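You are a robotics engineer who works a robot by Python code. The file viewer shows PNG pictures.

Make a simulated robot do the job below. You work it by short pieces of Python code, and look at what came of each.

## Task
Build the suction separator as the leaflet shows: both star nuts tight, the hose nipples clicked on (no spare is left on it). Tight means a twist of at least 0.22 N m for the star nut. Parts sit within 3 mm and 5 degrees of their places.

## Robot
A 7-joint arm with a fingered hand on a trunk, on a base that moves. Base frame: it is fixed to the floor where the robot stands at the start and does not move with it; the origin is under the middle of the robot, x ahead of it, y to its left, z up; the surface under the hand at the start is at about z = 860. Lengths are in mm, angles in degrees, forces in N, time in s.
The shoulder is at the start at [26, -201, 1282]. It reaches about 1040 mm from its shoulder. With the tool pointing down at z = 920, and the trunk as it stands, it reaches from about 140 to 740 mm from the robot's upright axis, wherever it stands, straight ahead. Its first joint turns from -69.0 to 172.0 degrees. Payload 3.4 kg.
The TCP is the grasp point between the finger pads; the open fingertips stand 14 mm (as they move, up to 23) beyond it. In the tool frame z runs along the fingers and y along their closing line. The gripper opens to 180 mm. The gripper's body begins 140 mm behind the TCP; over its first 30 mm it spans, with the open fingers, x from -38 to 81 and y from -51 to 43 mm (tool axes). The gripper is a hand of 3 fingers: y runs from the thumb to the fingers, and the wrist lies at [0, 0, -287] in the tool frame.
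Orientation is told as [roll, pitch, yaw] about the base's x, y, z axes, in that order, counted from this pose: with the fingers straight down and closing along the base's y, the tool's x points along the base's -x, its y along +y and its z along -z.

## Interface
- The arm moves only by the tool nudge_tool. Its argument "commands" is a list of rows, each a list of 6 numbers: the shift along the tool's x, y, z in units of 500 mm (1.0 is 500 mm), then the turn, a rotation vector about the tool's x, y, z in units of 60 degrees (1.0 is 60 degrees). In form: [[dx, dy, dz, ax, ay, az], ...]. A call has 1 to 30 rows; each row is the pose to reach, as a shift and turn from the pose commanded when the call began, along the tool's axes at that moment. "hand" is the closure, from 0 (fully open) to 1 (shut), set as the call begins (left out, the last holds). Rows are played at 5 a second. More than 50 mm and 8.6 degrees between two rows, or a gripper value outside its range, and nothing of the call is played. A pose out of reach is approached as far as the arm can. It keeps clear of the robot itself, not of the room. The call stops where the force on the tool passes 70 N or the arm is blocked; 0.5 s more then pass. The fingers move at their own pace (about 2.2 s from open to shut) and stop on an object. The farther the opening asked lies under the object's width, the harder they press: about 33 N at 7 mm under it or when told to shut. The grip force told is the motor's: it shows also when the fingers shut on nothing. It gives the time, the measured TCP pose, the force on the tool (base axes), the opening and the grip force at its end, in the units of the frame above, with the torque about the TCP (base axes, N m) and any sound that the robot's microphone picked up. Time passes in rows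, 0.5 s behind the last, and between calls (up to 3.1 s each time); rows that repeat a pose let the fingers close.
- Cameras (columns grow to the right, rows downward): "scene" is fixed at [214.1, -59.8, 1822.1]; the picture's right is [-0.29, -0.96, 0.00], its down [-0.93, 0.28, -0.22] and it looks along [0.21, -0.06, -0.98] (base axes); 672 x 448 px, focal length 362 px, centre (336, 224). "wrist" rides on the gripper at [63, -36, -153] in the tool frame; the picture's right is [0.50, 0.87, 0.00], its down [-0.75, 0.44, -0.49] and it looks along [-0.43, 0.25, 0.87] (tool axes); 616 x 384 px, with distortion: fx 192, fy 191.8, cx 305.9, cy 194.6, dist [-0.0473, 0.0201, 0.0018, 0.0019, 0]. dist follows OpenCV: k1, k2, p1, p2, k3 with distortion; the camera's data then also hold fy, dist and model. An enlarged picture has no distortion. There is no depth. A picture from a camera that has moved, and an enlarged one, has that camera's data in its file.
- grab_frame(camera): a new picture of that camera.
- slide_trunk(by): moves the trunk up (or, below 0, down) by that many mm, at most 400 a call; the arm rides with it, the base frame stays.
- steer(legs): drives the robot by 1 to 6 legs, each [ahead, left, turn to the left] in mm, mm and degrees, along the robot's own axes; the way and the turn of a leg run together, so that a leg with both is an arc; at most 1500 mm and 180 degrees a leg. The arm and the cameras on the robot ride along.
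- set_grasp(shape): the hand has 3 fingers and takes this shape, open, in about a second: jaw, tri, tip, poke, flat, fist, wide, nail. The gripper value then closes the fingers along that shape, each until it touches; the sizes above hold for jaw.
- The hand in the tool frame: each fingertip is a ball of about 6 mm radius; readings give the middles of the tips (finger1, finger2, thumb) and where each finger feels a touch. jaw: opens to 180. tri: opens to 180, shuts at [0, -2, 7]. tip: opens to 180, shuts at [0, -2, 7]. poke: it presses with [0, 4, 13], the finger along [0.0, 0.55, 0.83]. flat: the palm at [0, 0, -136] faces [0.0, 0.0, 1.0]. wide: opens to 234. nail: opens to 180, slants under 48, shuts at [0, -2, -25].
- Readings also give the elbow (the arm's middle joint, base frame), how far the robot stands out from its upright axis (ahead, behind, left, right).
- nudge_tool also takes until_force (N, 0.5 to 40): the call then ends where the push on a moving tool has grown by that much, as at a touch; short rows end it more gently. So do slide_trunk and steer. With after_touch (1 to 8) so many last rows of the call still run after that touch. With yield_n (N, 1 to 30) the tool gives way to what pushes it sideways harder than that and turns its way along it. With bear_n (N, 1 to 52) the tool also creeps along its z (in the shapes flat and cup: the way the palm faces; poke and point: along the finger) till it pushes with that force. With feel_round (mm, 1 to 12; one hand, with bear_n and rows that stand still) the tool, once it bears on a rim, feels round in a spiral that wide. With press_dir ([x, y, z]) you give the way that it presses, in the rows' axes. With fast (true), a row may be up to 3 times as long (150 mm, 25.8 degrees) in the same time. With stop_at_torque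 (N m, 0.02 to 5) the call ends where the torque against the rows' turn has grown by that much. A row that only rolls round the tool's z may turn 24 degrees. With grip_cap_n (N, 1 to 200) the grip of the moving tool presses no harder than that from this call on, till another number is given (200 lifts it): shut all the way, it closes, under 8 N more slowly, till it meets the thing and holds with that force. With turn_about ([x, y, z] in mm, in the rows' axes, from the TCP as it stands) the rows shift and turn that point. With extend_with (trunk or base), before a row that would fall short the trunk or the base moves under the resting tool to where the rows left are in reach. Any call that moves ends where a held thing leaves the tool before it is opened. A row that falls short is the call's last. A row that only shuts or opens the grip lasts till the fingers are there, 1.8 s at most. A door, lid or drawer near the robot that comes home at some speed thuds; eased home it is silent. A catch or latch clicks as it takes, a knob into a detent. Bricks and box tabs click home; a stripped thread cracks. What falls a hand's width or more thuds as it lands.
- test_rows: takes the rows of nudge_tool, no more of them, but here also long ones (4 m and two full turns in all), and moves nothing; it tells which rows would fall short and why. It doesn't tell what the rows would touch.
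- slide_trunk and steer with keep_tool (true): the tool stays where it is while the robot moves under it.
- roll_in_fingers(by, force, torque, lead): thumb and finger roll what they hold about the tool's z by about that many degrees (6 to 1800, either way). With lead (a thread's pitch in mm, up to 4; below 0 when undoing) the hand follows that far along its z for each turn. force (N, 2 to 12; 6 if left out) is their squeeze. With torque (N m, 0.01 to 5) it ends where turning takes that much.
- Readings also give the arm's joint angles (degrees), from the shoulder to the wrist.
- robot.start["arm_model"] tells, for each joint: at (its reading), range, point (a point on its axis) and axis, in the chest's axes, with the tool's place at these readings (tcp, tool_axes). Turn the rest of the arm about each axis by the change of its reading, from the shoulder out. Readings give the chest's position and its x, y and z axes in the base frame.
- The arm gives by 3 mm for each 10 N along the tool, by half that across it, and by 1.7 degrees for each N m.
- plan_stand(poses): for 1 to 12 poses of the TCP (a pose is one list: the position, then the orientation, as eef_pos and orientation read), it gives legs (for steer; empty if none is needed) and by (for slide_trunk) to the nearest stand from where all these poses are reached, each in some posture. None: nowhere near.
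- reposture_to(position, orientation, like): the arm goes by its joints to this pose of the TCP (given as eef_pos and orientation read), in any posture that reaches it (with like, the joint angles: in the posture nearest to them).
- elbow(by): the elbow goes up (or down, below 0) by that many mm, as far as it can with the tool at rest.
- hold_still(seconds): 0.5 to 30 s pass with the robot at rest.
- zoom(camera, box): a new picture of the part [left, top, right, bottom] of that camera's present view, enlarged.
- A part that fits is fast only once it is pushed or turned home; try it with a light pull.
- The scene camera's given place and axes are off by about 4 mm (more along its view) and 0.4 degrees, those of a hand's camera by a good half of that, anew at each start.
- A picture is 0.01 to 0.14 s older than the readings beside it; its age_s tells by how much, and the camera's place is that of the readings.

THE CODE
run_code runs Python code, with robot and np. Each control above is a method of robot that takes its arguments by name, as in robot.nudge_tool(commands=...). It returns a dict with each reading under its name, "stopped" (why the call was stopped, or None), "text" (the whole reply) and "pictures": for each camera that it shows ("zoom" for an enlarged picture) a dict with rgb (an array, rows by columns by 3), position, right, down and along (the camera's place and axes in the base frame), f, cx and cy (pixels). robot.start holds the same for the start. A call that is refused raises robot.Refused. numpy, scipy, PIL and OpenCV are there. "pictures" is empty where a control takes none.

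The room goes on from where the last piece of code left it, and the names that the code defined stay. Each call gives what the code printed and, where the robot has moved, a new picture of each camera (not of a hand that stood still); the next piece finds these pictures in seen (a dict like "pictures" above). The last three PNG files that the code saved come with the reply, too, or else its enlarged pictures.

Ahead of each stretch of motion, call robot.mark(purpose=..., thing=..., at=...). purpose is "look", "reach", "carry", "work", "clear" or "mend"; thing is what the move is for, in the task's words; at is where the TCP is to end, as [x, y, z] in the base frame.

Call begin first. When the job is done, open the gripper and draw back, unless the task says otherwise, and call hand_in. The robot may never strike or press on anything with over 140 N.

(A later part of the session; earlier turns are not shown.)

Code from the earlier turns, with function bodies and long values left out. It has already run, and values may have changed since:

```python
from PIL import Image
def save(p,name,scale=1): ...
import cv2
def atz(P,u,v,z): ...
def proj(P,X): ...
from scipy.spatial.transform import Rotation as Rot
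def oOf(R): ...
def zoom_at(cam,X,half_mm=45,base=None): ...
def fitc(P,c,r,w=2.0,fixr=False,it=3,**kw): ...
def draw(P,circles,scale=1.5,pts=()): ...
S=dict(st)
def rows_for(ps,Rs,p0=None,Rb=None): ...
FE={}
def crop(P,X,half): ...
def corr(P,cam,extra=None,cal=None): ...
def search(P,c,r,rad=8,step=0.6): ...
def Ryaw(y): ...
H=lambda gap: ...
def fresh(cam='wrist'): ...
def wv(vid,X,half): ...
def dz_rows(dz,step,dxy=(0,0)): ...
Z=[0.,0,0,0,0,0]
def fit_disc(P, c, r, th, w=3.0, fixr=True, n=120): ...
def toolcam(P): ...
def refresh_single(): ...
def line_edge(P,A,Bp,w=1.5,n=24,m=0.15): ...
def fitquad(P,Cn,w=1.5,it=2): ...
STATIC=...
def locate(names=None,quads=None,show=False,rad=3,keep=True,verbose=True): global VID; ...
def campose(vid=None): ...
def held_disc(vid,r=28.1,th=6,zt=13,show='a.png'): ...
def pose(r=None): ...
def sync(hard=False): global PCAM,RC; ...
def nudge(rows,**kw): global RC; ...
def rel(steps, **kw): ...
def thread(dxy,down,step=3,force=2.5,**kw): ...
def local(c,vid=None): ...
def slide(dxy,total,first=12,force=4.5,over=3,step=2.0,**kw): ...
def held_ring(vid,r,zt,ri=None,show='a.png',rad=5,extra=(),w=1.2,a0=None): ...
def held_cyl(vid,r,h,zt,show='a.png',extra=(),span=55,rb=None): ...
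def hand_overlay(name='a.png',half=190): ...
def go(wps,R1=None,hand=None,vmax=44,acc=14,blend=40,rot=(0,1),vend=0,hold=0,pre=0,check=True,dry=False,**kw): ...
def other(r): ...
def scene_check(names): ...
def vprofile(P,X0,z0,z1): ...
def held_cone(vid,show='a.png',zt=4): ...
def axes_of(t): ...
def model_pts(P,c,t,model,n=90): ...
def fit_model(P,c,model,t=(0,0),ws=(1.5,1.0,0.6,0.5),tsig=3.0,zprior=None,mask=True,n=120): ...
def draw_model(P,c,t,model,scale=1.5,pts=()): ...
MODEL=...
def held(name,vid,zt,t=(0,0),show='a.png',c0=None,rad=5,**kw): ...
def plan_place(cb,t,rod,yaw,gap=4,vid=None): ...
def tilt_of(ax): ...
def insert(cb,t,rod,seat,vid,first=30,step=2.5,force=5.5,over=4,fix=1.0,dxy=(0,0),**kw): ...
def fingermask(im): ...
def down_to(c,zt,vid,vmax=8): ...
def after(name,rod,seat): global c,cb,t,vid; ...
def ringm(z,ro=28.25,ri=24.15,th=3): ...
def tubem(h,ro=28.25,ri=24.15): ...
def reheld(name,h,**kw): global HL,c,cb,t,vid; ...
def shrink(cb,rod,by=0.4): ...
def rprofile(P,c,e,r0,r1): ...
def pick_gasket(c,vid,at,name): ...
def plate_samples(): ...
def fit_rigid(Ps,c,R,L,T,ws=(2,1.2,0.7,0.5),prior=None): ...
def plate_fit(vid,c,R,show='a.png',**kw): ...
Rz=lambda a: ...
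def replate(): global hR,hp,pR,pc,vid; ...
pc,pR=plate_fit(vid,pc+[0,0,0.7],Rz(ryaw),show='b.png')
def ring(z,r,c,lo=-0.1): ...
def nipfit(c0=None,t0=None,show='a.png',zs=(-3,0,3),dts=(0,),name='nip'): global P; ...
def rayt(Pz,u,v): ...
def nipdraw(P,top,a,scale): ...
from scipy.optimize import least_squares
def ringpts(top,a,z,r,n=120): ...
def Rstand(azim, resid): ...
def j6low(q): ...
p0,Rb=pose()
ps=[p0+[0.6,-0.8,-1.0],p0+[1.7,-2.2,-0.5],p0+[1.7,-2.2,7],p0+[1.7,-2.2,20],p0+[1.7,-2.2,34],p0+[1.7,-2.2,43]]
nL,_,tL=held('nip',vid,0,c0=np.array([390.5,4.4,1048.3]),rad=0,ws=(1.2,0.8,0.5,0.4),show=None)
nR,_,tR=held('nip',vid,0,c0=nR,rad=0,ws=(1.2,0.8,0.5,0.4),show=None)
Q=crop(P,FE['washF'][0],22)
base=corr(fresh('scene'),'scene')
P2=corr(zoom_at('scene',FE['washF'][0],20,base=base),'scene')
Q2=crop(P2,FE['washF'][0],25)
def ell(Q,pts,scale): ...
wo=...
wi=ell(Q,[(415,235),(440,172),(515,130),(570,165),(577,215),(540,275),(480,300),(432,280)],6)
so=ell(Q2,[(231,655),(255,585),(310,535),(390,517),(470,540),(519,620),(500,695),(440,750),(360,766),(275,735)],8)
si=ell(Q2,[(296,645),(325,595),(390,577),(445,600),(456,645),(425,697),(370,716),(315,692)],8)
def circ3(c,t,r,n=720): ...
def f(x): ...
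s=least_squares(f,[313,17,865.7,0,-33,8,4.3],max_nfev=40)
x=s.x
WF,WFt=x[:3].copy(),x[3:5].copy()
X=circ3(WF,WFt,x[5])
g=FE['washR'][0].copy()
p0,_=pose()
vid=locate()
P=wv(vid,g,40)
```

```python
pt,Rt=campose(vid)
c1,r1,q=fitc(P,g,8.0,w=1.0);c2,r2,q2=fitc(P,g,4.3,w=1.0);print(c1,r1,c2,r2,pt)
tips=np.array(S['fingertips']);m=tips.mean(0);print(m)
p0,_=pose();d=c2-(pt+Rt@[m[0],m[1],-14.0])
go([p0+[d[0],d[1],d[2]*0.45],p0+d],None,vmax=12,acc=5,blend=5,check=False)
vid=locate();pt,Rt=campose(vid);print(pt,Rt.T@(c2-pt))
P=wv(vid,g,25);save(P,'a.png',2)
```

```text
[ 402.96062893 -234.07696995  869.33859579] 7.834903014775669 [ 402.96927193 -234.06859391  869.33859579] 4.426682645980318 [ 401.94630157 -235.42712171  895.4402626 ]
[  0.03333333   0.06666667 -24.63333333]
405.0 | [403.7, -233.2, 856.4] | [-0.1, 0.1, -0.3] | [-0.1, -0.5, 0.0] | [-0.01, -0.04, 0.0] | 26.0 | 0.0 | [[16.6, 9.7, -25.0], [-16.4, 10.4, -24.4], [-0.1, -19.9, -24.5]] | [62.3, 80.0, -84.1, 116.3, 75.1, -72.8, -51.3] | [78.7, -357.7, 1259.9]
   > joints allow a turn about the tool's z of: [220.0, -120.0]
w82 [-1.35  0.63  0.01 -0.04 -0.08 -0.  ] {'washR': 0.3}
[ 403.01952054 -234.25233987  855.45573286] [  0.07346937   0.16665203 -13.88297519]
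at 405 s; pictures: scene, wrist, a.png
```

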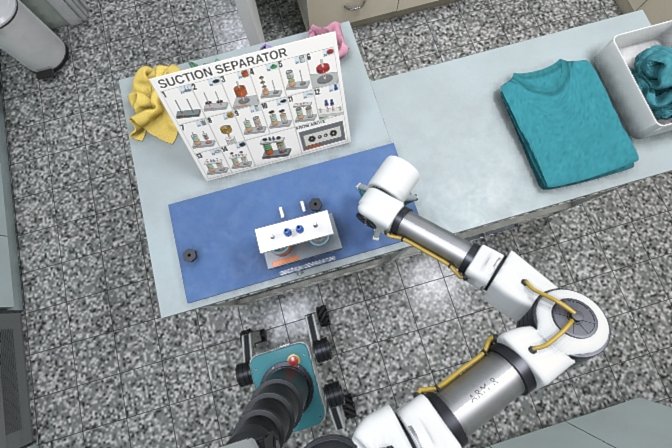

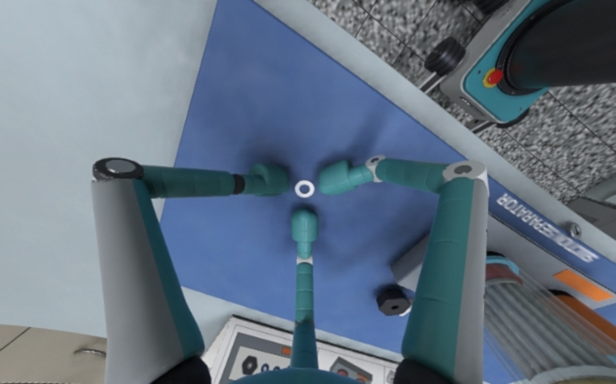

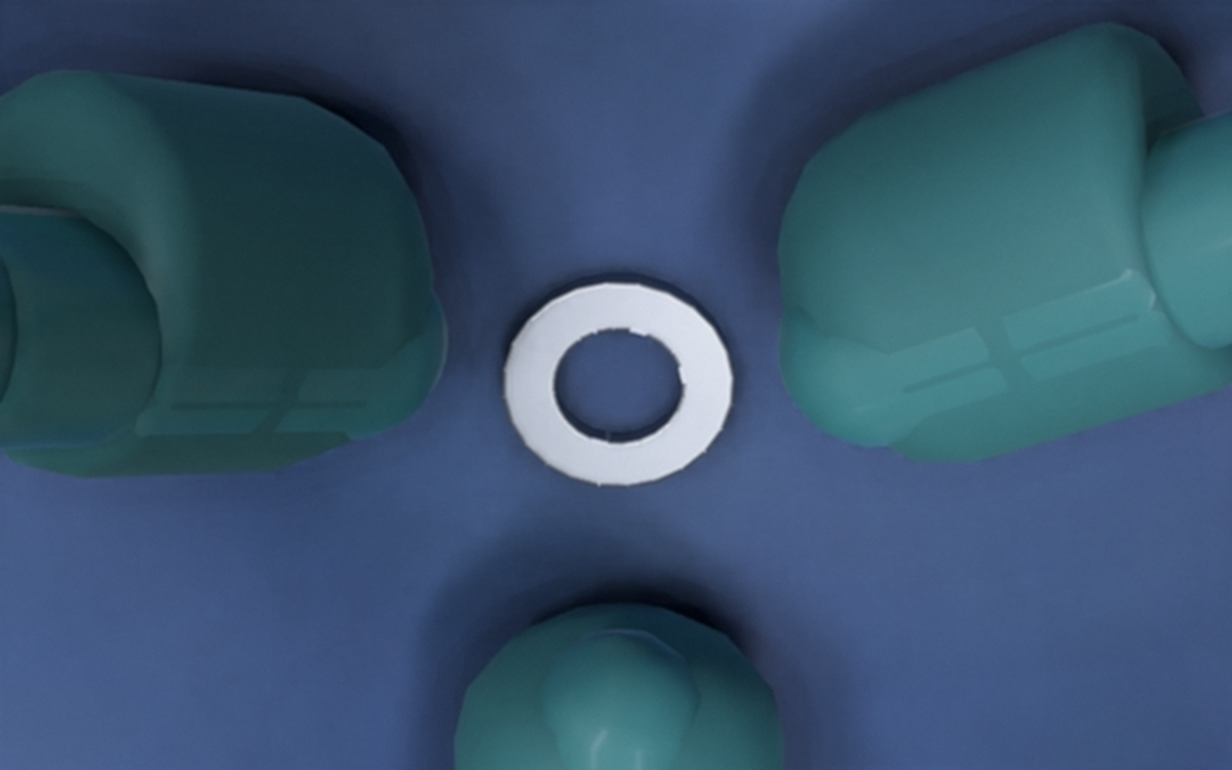

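```python
r=nudge([Z]*5,bear_n=3);print(r['text'])
```

```text
406.4 | [403.8, -233.5, 850.8] | [-0.1, 0.0, -0.4] | [-1.2, -1.2, 0.1] | [0.0, -0.01, -0.03] | 26.3 | 0.2 | [[16.6, 9.7, -25.0], [-16.4, 10.4, -24.4], [-0.5, -18.6, -24.3]] | [61.8, 79.6, -84.3, 115.8, 74.6, -72.3, -51.2] | [78.2, -356.7, 1259.4]
   > mean force: [0.11, -0.05, -0.01]
   > touch: [-, -, [-0.5, -19.4, -17.9]]
   > joints allow a turn about the tool's z of: [220.0, -120.0]
t: 406.4
eef_pos: [403.8, -233.5, 850.8]
orientation: [-0.1, 0.0, -0.4]
contact_force: [-1.2, -1.2, 0.1]
mean force: [0.11, -0.05, -0.01]
torque: [0.0, -0.01, -0.03]
finger_gap: 26.3
grip_force: 0.2
shape: nail
fingertips: [[16.6, 9.7, -25.0], [-16.4, 10.4, -24.4], [-0.5, -18.6, -24.3]]
touch: [-, -, [-0.5, -19.4, -17.9]]
joint angles: [61.8, 79.6, -84.3, 115.8, 74.6, -72.3, -51.2]
elbow: [78.2, -356.7, 1259.4]
joints allow a turn about the tool's z of: [220.0, -120.0]
trunk travel left (down, up): [-411.0, 131.0]
robot x, y, heading: [-36.7, 214.4, -0.3]
stands out: [521.0, 280.0, 268.0, 654.0]
chest position: [-29.2, 207.0, 1304.3]
chest axes: [[0.9999, -0.0012, -0.0138], [0.0013, 1.0, 0.0059], [0.0138, -0.0059, 0.9999]]
at 406 s; pictures: scene, wrist
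```

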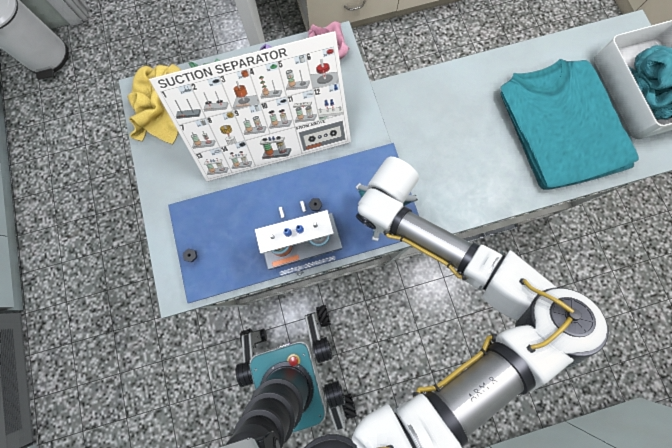

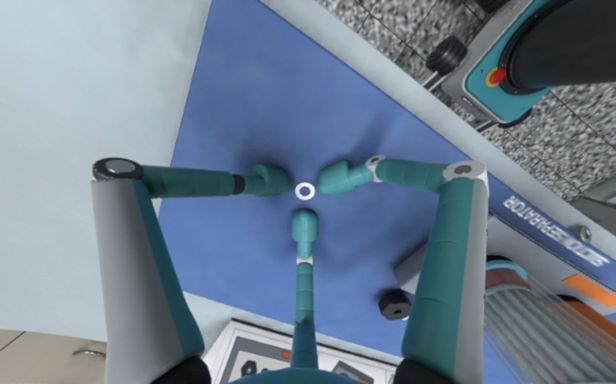

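```python
r=nudge([Z]*5,bear_n=3)
r=nudge([Z]*7,bear_n=3,hand=1.0,grip_cap_n=5)
vid=locate(names=['rodR','rodL']);pt,Rt=campose(vid);print(pt)
P=wv(vid,pt+Rt@[0,0,-20],20);save(P,'a.png',2)
```

```text
407.6 | [403.8, -233.7, 850.9] | [-0.3, 0.0, -0.3] | [1.8, -3.0, 4.6] | [-0.05, 0.03, 0.01] | 25.7 | 0.2 | [[16.6, 9.7, -25.0], [-16.4, 10.4, -24.4], [-0.5, -18.6, -24.3]] | [61.8, 79.6, -84.2, 115.9, 74.5, -72.2, -51.2] | [78.2, -356.7, 1259.4]
   > mean force: [0.15, -1.2, 2.23]
   > touch: [-, -, [0.2, -19.7, -17.0]]
   > joints allow a turn about the tool's z of: [220.0, -120.0]
410.3 | [403.5, -233.2, 851.1] | [-0.1, 0.1, -0.4] | [-1.5, 0.8, 2.0] | [-0.02, -0.04, 0.01] | 0.0 | 5.2 | [[5.3, 3.9, -24.9], [-5.2, 3.0, -25.2], [-0.4, -4.6, -24.5]] | [61.7, 79.6, -84.1, 115.8, 74.7, -72.3, -51.3] | [78.2, -356.7, 1259.4]
   > mean force: [-0.63, 0.36, 3.19]
   > joints allow a turn about the tool's z of: [220.0, -120.0]
   > stopped in row 7: the held thing left the tool; the commanded pose is now the measured one
w83 [0. 0. 0. 0. 0. 0.] {}
[ 403.39689143 -232.46460791  850.04171163]
at 410 s; pictures: scene, wrist, a.png
```

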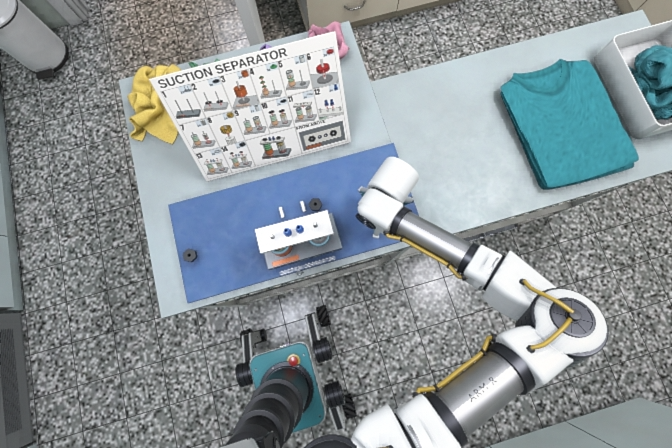

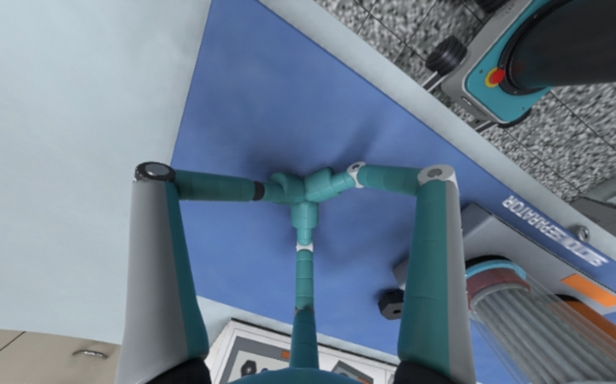

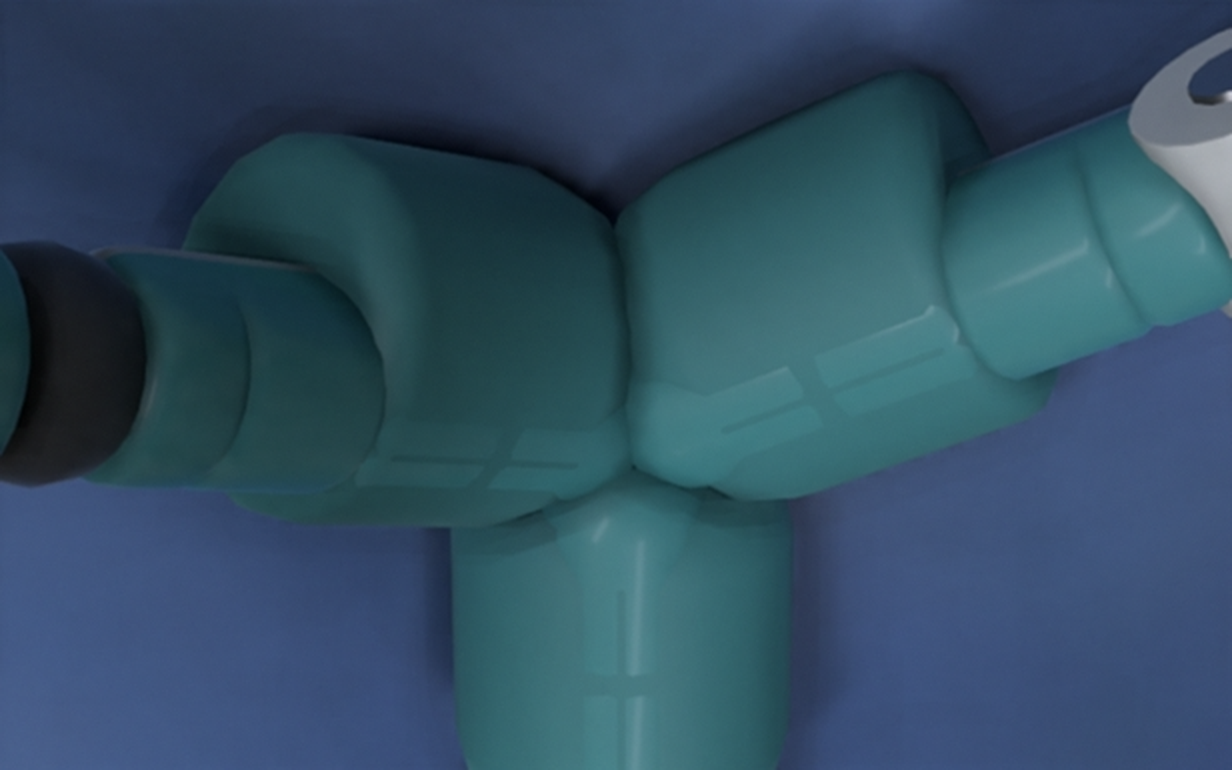

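```python
print(S['text'])
r=rel([[0,0,4],[0,0,12],[0,0,20],[0,0,28],[0,0,34]])
vid=locate(names=['rodR','rodL']);pt,Rt=campose(vid);print(pt)
P=wv(vid,pt+Rt@[0,0,-10],25);Image.fromarray(draw(P,[(g,4.3),(g,8)],2)).save('a.png')
```

```text
t: 410.3
eef_pos: [403.5, -233.2, 851.1]
orientation: [-0.1, 0.1, -0.4]
contact_force: [-1.5, 0.8, 2.0]
mean force: [-0.63, 0.36, 3.19]
torque: [-0.02, -0.04, 0.01]
finger_gap: 0.0
grip_force: 5.2
shape: nail
fingertips: [[5.3, 3.9, -24.9], [-5.2, 3.0, -25.2], [-0.4, -4.6, -24.5]]
joint angles: [61.7, 79.6, -84.1, 115.8, 74.7, -72.3, -51.3]
elbow: [78.2, -356.7, 1259.4]
joints allow a turn about the tool's z of: [220.0, -120.0]
trunk travel left (down, up): [-410.0, 132.0]
robot x, y, heading: [-36.7, 214.4, -0.3]
stands out: [514.0, 280.0, 268.0, 653.0]
chest position: [-28.1, 209.0, 1304.1]
chest axes: [[0.9999, -0.0013, -0.0136], [0.0013, 1.0, 0.0054], [0.0136, -0.0054, 0.9999]]
stopped in row 7: the held thing left the tool; the commanded pose is now the measured one
411.8 | [404.2, -234.7, 883.8] | [-0.2, 0.0, -0.3] | [-0.2, 0.2, 0.1] | [0.01, 0.02, 0.01] | 0.0 | 5.2 | [[5.3, 3.9, -24.9], [-5.2, 3.0, -25.2], [-0.4, -4.6, -24.5]] | [63.9, 81.2, -81.7, 118.1, 77.2, -76.1, -51.5] | [69.8, -361.2, 1268.7]
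   > joints allow a turn about the tool's z of: [220.0, -120.0]
w84 [ 0.35  0.93  0.06  0.03 -0.11  0.02] {'lab0': 1.4, 'lab1': 0.9, 'lab2': 0.9, 'lab3': 1.1}
[ 403.07623974 -233.92852274  884.52643466]
at 412 s; pictures: scene, wrist, a.png
```

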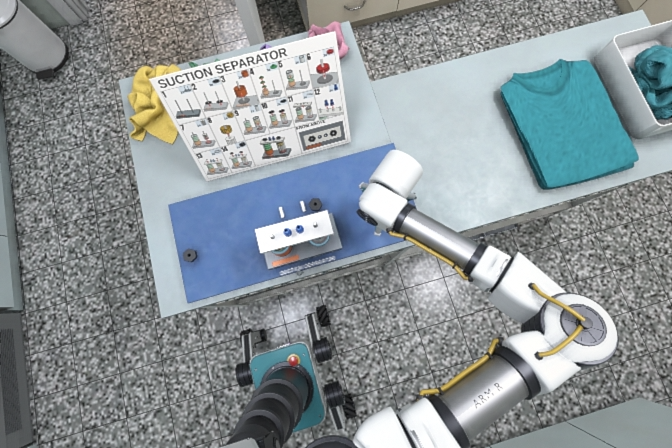

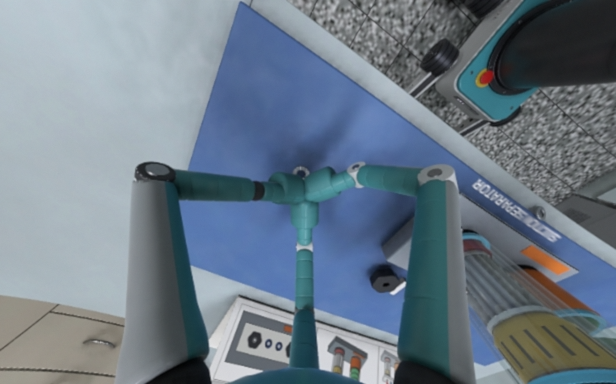

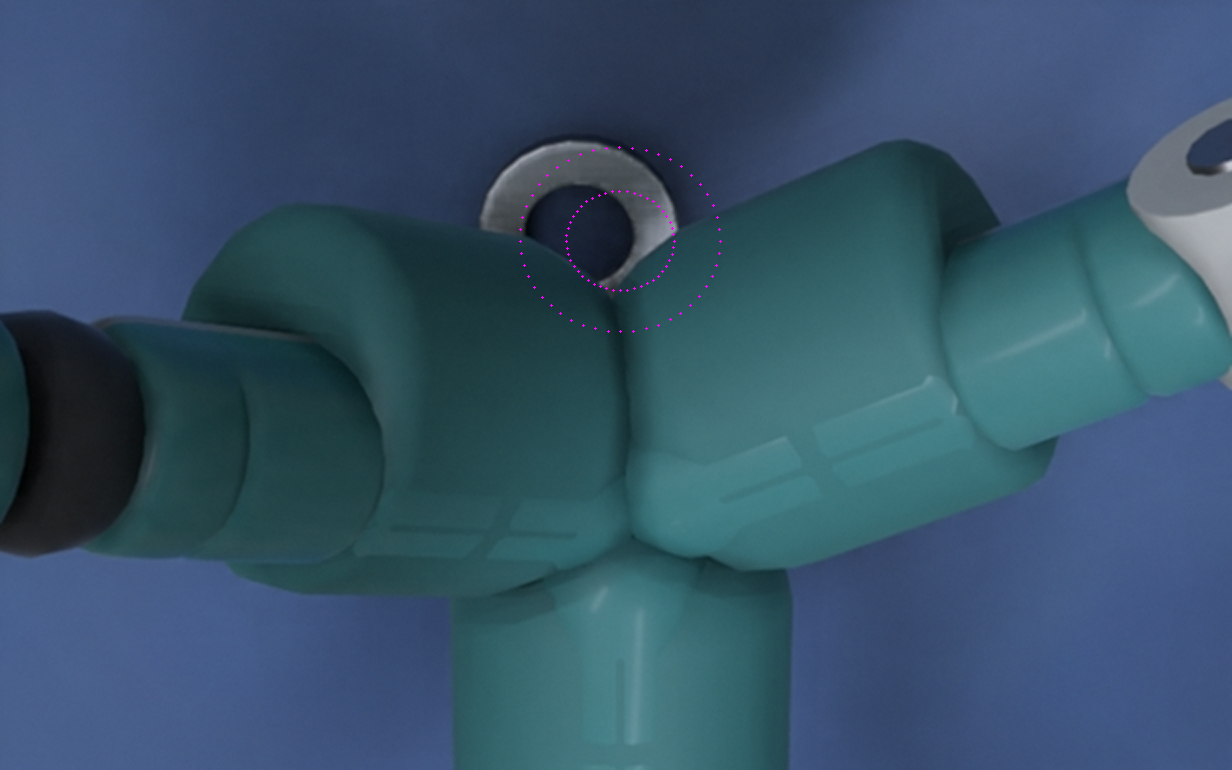

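```python
STATIC.remove('washR')
g0=np.array(atz(P,579/2,232/2,869.4));c2,r2,q2=fitc(P,g0,4.42,w=0.8,fixr=True);print(g0,c2,q2)
robot.mark(purpose='mend',thing='washer',at=[float(c2[0]),float(c2[1]),850.5])
p0,_=pose();d=c2-(pt+Rt@[0,0,-16.5])
go([p0+[d[0],d[1],d[2]*0.45],p0+d],None,vmax=12,acc=5,blend=5,check=False,hand=H(20))
def washfit(c0,half=20,show='a.png'):
    global P
    P=wv(vid,c0,half);c1=search(P,c0,4.42,rad=4,step=0.25);c,r,q=fitc(P,c1,4.42,w=0.6);co,ro,qo=fitc(P,c,7.9,w=0.6)
    pt,Rt=campose(vid);print('washer',c.round(2),round(r,2),round(q,2),round(ro,2),round(qo,2),'in tool',(Rt.T@(c-pt)).round(2),'tool',pt.round(2),oOf(Rt).round(2))
    if show:Image.fromarray(draw(P,[(c,r),(co,ro)],2)).save(show)
    return c
vid=locate(names=['rodR','rodL']);g=washfit(c2)
```

```text
[ 403.86000119 -237.22084843  869.4       ] [ 404.10172604 -237.19715155  869.4       ] 0.7111111111111111
413.1 | [404.2, -236.3, 853.7] | [0.0, 0.0, -0.4] | [0.8, 0.4, -0.7] | [0.02, 0.0, -0.01] | 19.8 | 0.0 | [[14.5, 8.4, -24.5], [-14.3, 7.7, -24.2], [0.2, -16.3, -25.0]] | [61.1, 79.8, -83.0, 115.6, 75.0, -72.7, -51.9] | [76.9, -356.5, 1258.9]
   > joints allow a turn about the tool's z of: [220.0, -120.0]
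w85 [0. 0. 0. 0. 0. 0.] {}
washer [ 403.35 -236.45  869.4 ] 4.47 1.0 7.82 1.0 in tool [  0.29   0.07 -16.23] tool [ 403.58 -236.53  853.17] [-0.03  0.2  -0.33]
at 413 s; pictures: scene, wrist, a.png
```

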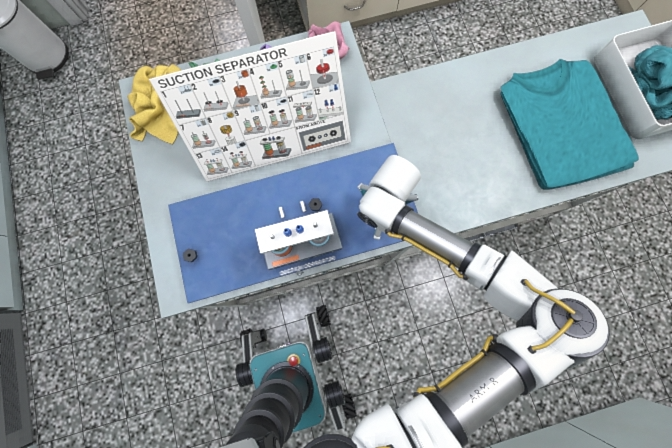

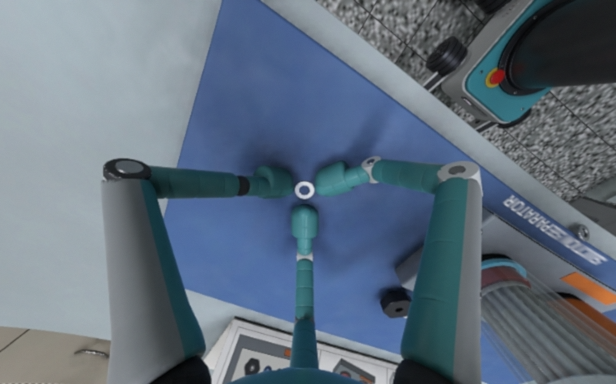

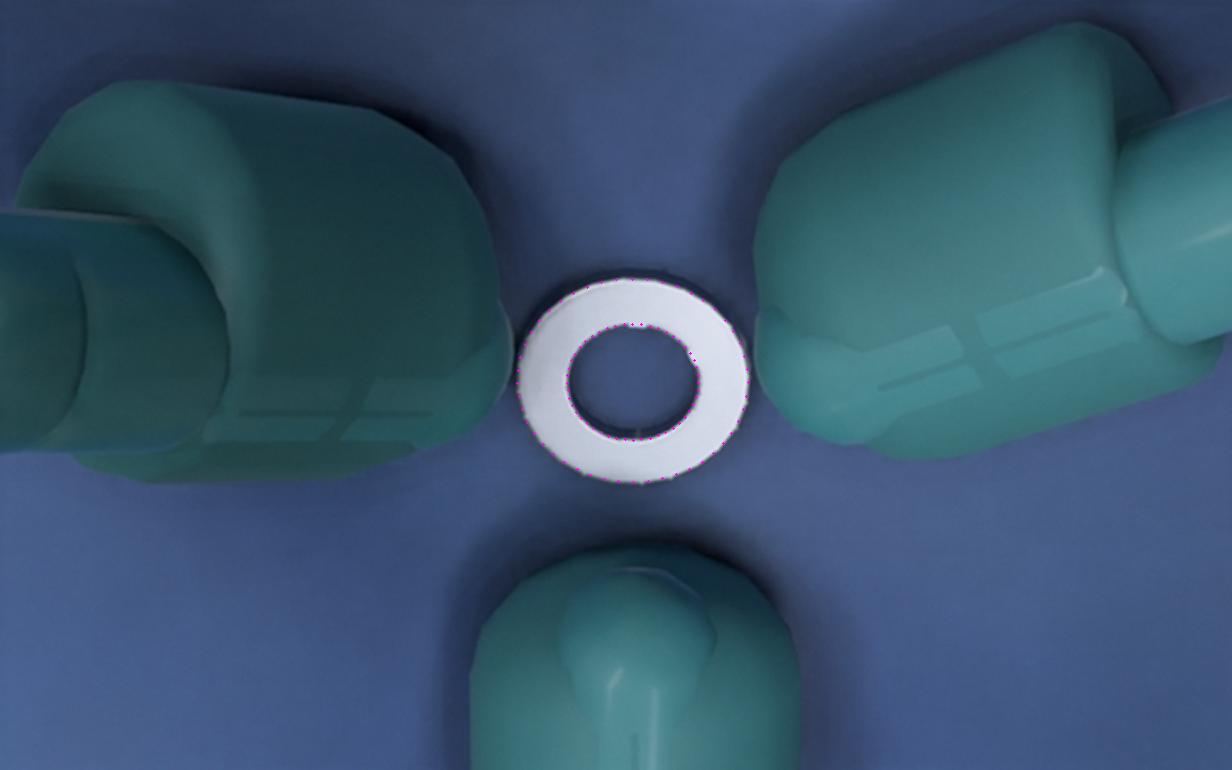

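```python
r=nudge([Z]*7,bear_n=5)
r=nudge([Z]*4,bear_n=5,hand=H(11),grip_cap_n=3)
vid=locate(names=['rodR','rodL']);pt,Rt=campose(vid);print(pt)
P=wv(vid,g,20);Image.fromarray(draw(P,[(g,4.45),(g,7.85)],2)).save('a.png')
```

```text
415.2 | [402.6, -238.3, 850.3] | [-0.3, -0.1, -0.4] | [-1.5, -0.6, 6.7] | [-0.11, -0.04, 0.0] | 20.3 | 0.0 | [[14.5, 8.4, -24.5], [-14.1, 7.3, -24.5], [0.2, -16.3, -25.0]] | [60.6, 79.6, -83.1, 115.3, 74.5, -72.2, -51.8] | [77.0, -357.3, 1261.0]
   > mean force: [-0.88, -0.33, 3.67]
   > touch: [-, -, [0.1, -15.4, -17.8]]
   > joints allow a turn about the tool's z of: [220.0, -120.0]
417.0 | [403.9, -239.2, 849.6] | [-0.2, -0.1, -0.4] | [-0.2, -2.7, 5.3] | [0.03, 0.0, -0.04] | 12.5 | 4.0 | [[8.6, 6.4, -26.2], [-9.0, 5.4, -25.8], [0.4, -10.9, -27.6]] | [60.5, 79.6, -83.1, 115.2, 74.5, -72.1, -51.8] | [77.0, -356.2, 1256.4]
   > mean force: [0.12, -2.55, 4.26]
   > touch: [[7.2, 2.7, -20.2], -, [0.3, -9.5, -19.7]]
   > joints allow a turn about the tool's z of: [220.0, -120.0]
w86 [0. 0. 0. 0. 0. 0.] {}
[ 402.58607926 -239.53937394  848.42695582]
at 417 s; pictures: scene, wrist, a.png
```

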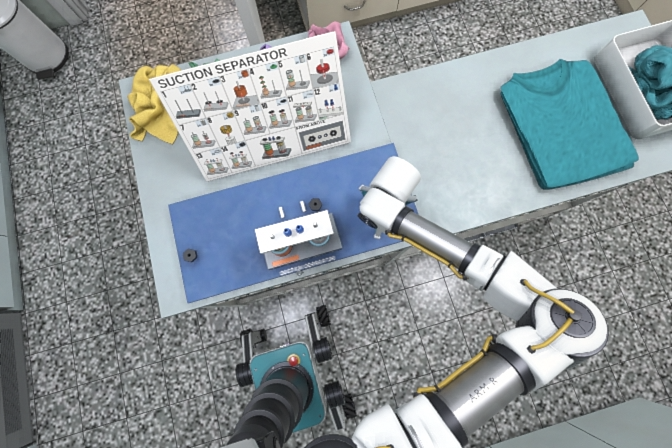

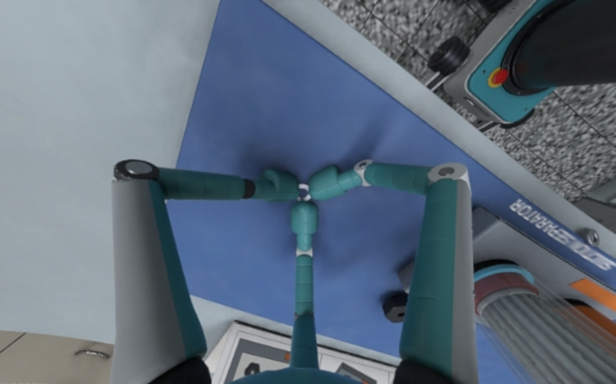

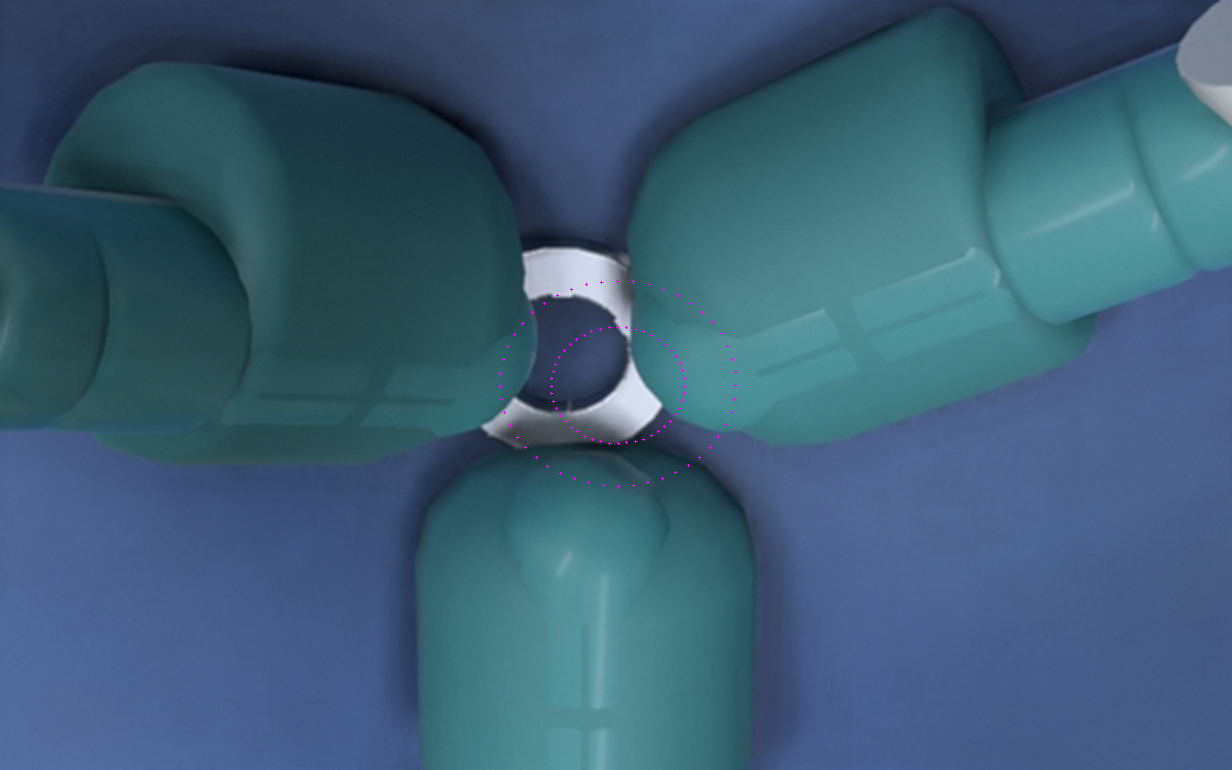

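```python
MODEL['wash']=dict(h=1.6,sr=4.45,half=16,m=[(0,4.45,'all'),(0,7.85,'all')])
pt,Rt=campose(vid)
for zt in (-21.2,):
    c0=np.array(atz(P,563/2,352/2,(pt+Rt@[0,0,zt])[2]))
    c,t,info,sd=fit_model(P,c0,MODEL['wash']['m'],ws=(0.8,0.5,0.4),tsig=10);print((Rt.T@(c-pt)).round(2),c.round(2),t.round(1),info,sd.round(2))
Image.fromarray(draw_model(P,c,t,MODEL['wash']['m'],scale=2)).save('a.png')
```

```text
[ -0.11  -1.69 -21.77] [ 402.73 -241.15  870.2 ] [-0.3  0.9] {'0/4.45': (71, 0.01), '0/7.85': (26, -0.01)} [1.42 0.82 2.97 1.73 2.5 ]
at 417 s; pictures: a.png
```

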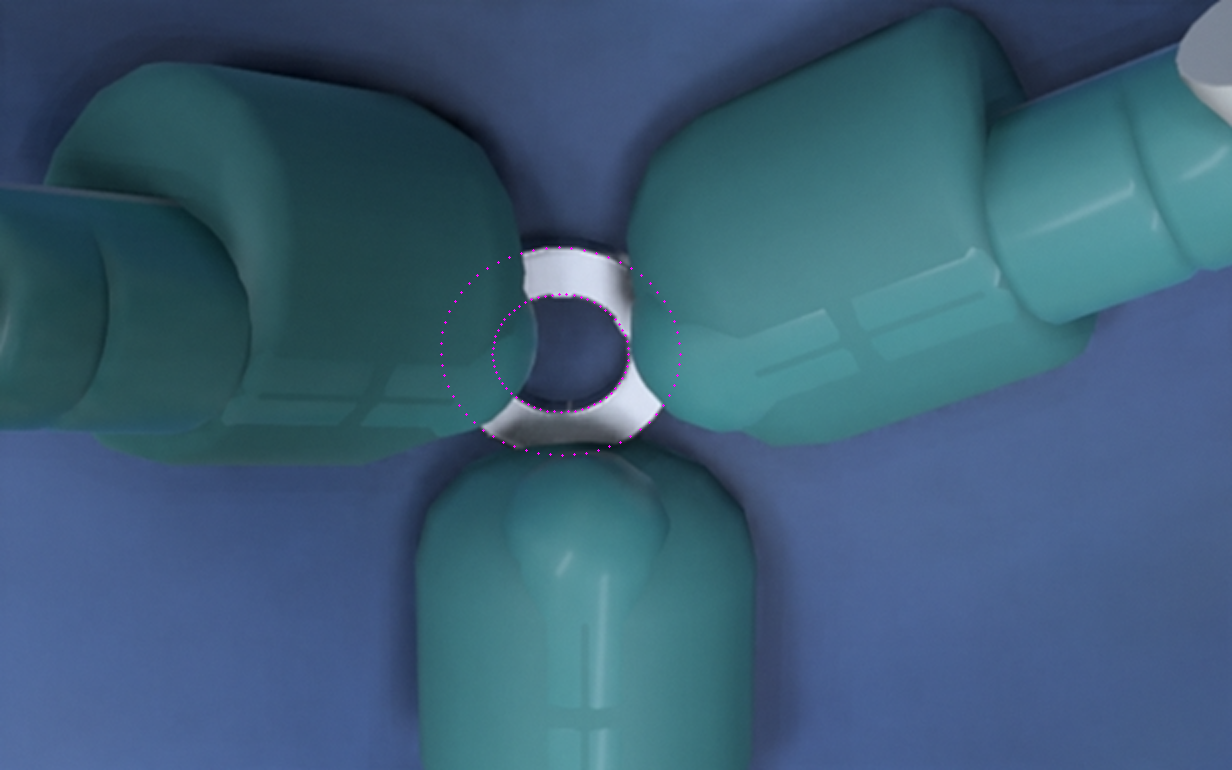

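```python
r=rel([[0,0.3,0.7],[0,0.7,1.5],[0,1,2.5],[0,1,4],[0,1,6],[0,1,9],[0,1,12]],hand=H(6),grip_cap_n=3)
vid=locate(names=['rodR','rodL']);pt,Rt=campose(vid);print(pt)
P=wv(vid,pt+Rt@[0,0,-19],18);save(P,'a.png',2)
```

```text
418.8 | [404.6, -235.1, 851.9] | [0.0, 0.0, -0.4] | [0.1, -0.4, 0.0] | [-0.01, -0.02, 0.04] | 6.7 | 0.0 | [[9.3, 5.3, -24.9], [-7.6, 5.3, -25.2], [0.3, -11.1, -25.1]] | [60.7, 79.8, -82.7, 115.8, 74.8, -72.7, -51.7] | [74.0, -358.6, 1257.7]
   > touch: [-, -, [0.6, -13.0, -20.9]]
   > joints allow a turn about the tool's z of: [220.0, -120.0]
   > stopped in row 7: the held thing left the tool; the commanded pose is now the measured one
w87 [0. 0. 0. 0. 0. 0.] {}
[ 403.00793027 -235.28621494  852.44756085]
at 419 s; pictures: scene, wrist, a.png
```

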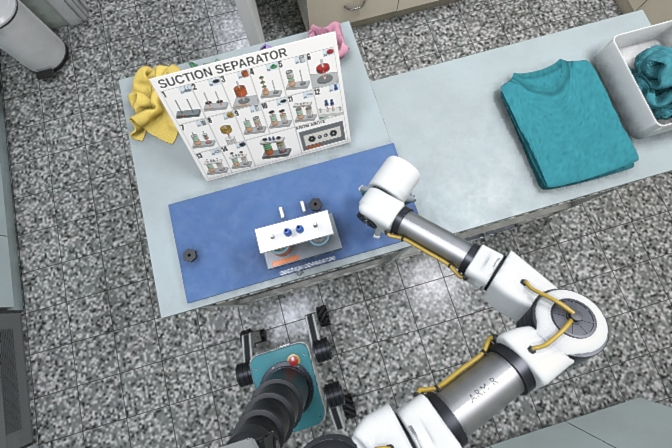

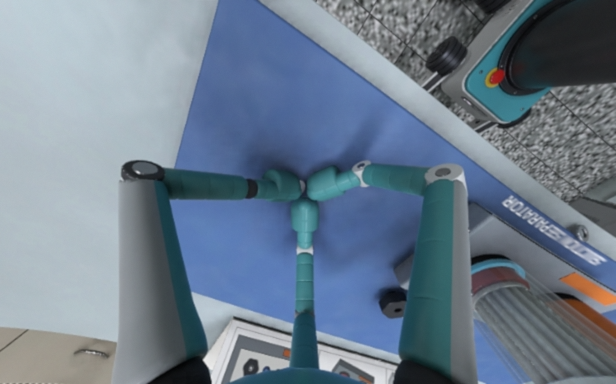

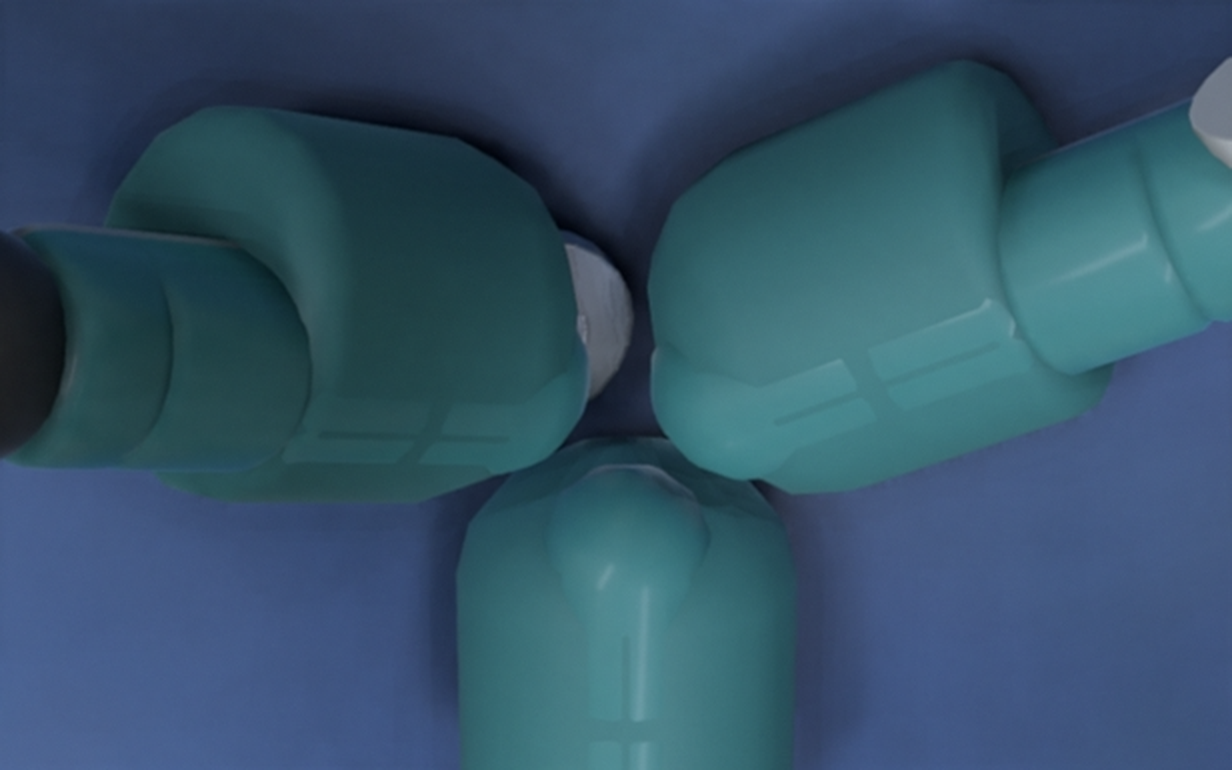

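```python
rgb=P['rgb'].astype(float)
Image.fromarray(np.uint8((cv2.resize(rgb[95:235,255:355],None,fx=7,fy=7,interpolation=cv2.INTER_CUBIC).clip(0,255)/255)**0.7*255)).save('a.png')
print(P['cx'],P['cy'],P['f'],proj(P,pt+Rt@[0,0,-19]))
pp=np.array([(565,244),(590,250),(612,268),(627,292),(632,322),(628,350),(612,378),(592,397)])/2-.25
for zt in (-17,-19,-21):
    X=np.array([atz(P,u,v,(pt+Rt@[0,0,zt])[2]) for u,v in pp])
    s=least_squares(lambda q:np.hypot(X[:,0]-q[0],X[:,1]-q[1])-q[2],[X[:,0].mean(),X[:,1].mean()-6,7.8]);print(zt,(Rt.T@(np.r_[s.x[:2],X[0,2]]-pt)).round(2),s.x[2].round(2),np.abs(s.fun).max().round(2))
base=corr(fresh('scene'),'scene');P2=corr(zoom_at('scene',g,20,base=base),'scene');save(P2,'b.png',1.5)
```

```text
319.2 207.8 1145.5 [308.92738134 192.75049341]
-17 [  0.3   -6.53 -16.99] 6.51 0.19
-19 [  1.24  -6.96 -18.99] 6.41 0.19
-21 [  2.18  -7.4  -20.99] 6.32 0.18
at 419 s; pictures: a.png, b.png
```

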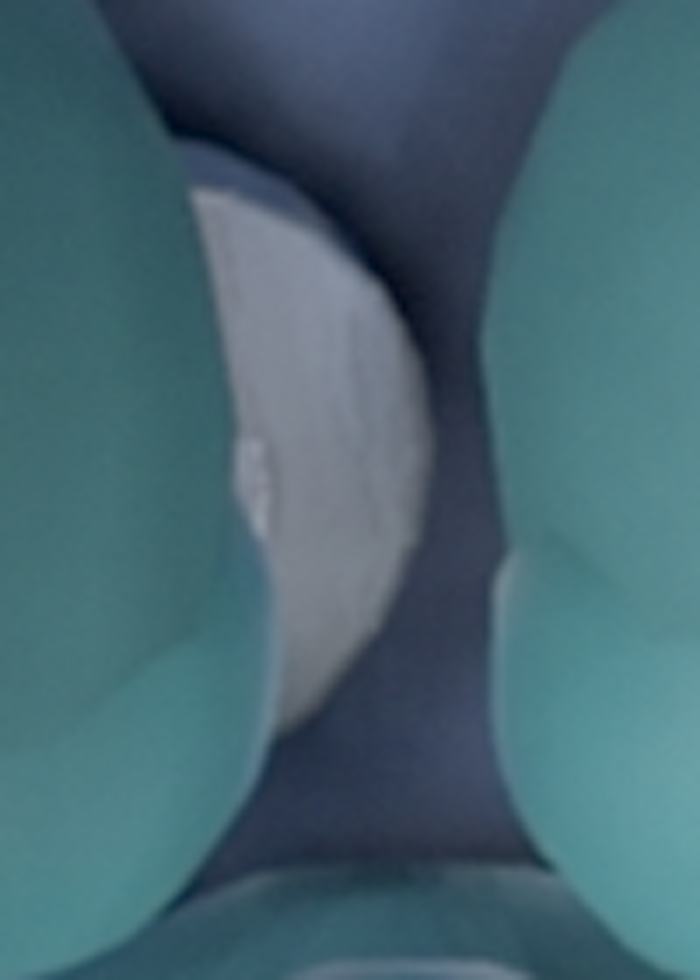

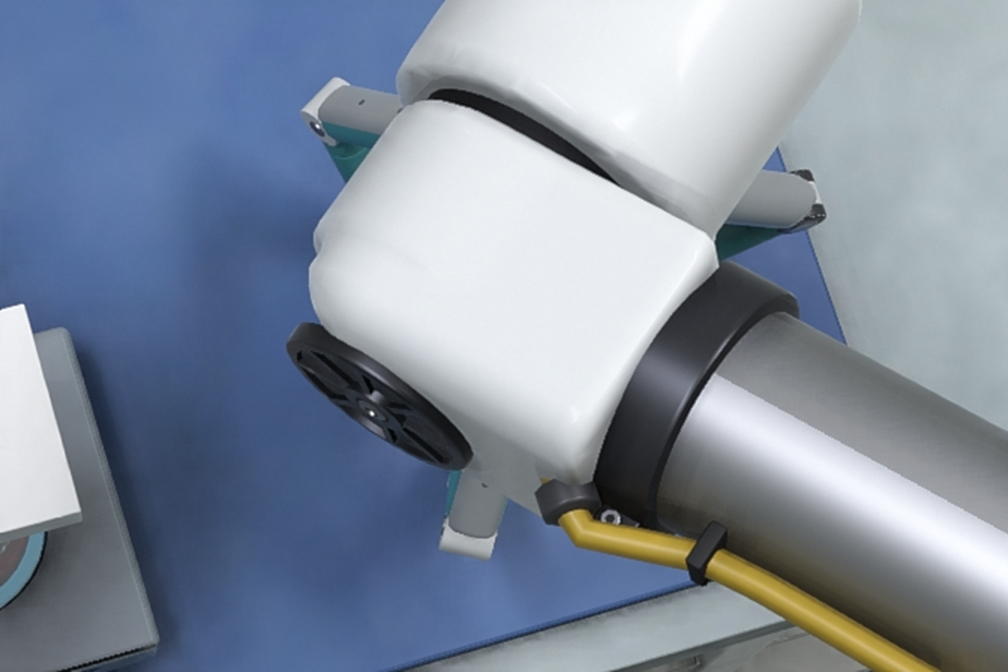

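```python
def about(piv_tool,Rd,shift):
    p0,Rb=pose();pv=p0+Rb@np.array(piv_tool,float);R1=Rd@Rb
    return pv+np.array(shift,float)-R1@np.array(piv_tool,float),R1
p1,R1=about([0,0,-17.5],Rot.from_euler('x',-4,degrees=True).as_matrix(),[0,-1.0,-2.3])
r=nudge(rows_for([p1,p1,p1],[R1]*3))
vid=locate(names=['rodR','rodL']);pt,Rt=campose(vid);print(pt,pt+Rt@[0,0,-17.5])
P=wv(vid,pt+Rt@[0,0,-19],18);save(P,'a.png',2)
```

```text
419.8 | [404.9, -237.2, 850.6] | [-4.1, 0.0, -0.4] | [0.6, -0.1, 0.1] | [0.02, -0.03, 0.01] | 5.4 | 0.0 | [[9.3, 5.3, -24.9], [-7.6, 5.3, -25.2], [-0.4, -9.8, -24.2]] | [60.4, 78.5, -83.4, 116.9, 70.3, -75.3, -48.1] | [86.6, -356.5, 1252.2]
   > mean force: [-0.22, -0.4, 0.15]
   > touch: [-, -, [-1.5, -8.1, -17.1]]
   > joints allow a turn about the tool's z of: [220.0, -120.0]
w88 [0. 0. 0. 0. 0. 0.] {}
[ 404.16029771 -238.17998975  849.98991017] [ 404.20298521 -236.87706702  867.44128748]
at 420 s; pictures: scene, wrist, a.png
```

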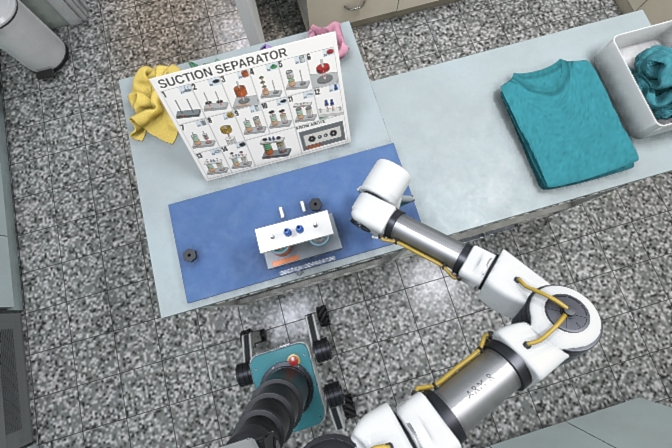

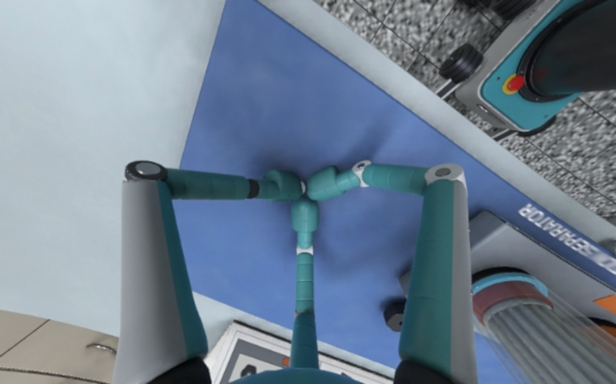

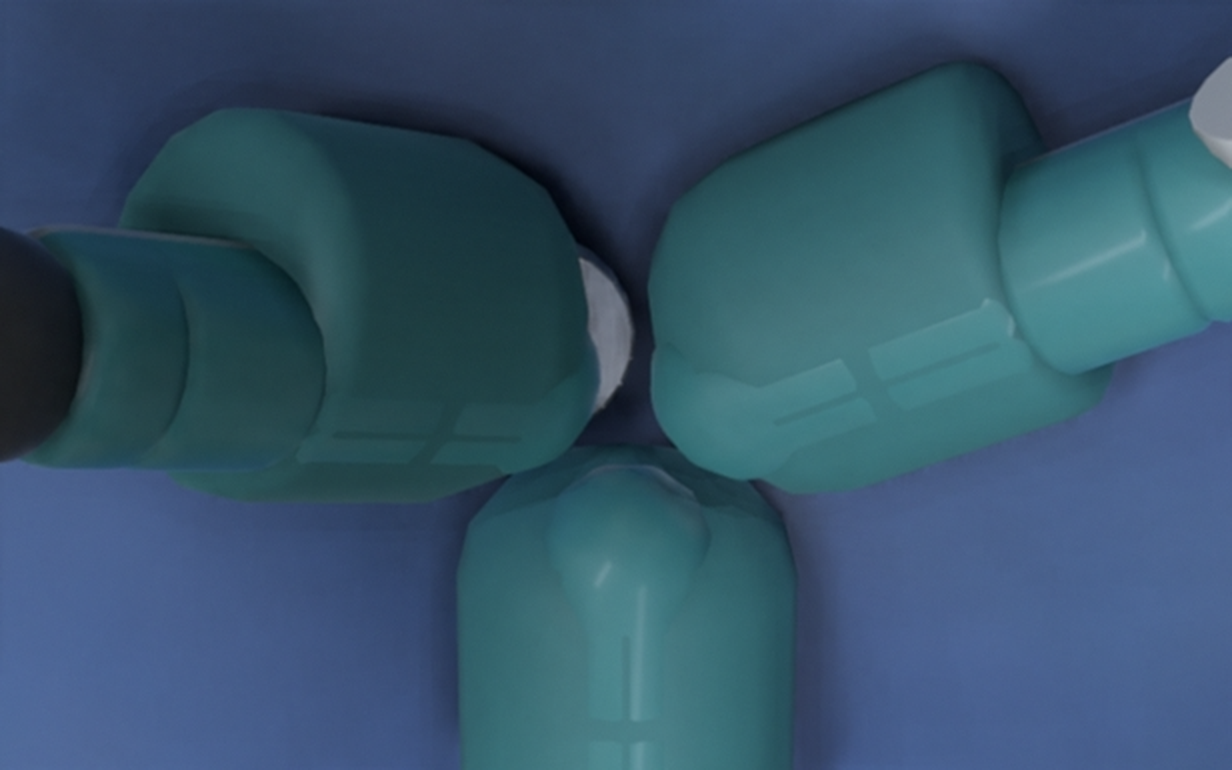

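```python
r=rel([[0,0,-0.7]]*5,hand=H(1),grip_cap_n=3)
vid=locate(names=['rodR','rodL']);pt,Rt=campose(vid);print(pt,pt+Rt@[0,0,-17.5])
P=wv(vid,pt+Rt@[0,0,-19],18);save(P,'a.png',2)
```

```text
421.3 | [405.0, -236.7, 850.4] | [-4.1, 0.0, -0.4] | [-0.2, -0.1, 0.4] | [0.0, -0.01, 0.02] | 0.0 | 3.0 | [[5.2, 2.7, -24.2], [-4.2, 2.0, -25.3], [-0.2, -4.4, -24.4]] | [60.4, 78.4, -83.4, 116.9, 70.3, -75.3, -48.1] | [86.6, -356.5, 1252.2]
   > mean force: [-0.16, -0.33, 1.2]
   > joints allow a turn about the tool's z of: [220.0, -120.0]
w89 [0. 0. 0. 0. 0. 0.] {}
[ 404.34633475 -237.72666563  849.80856073] [ 404.38963855 -236.43932647  867.261093  ]
at 421 s; pictures: scene, wrist, a.png
```

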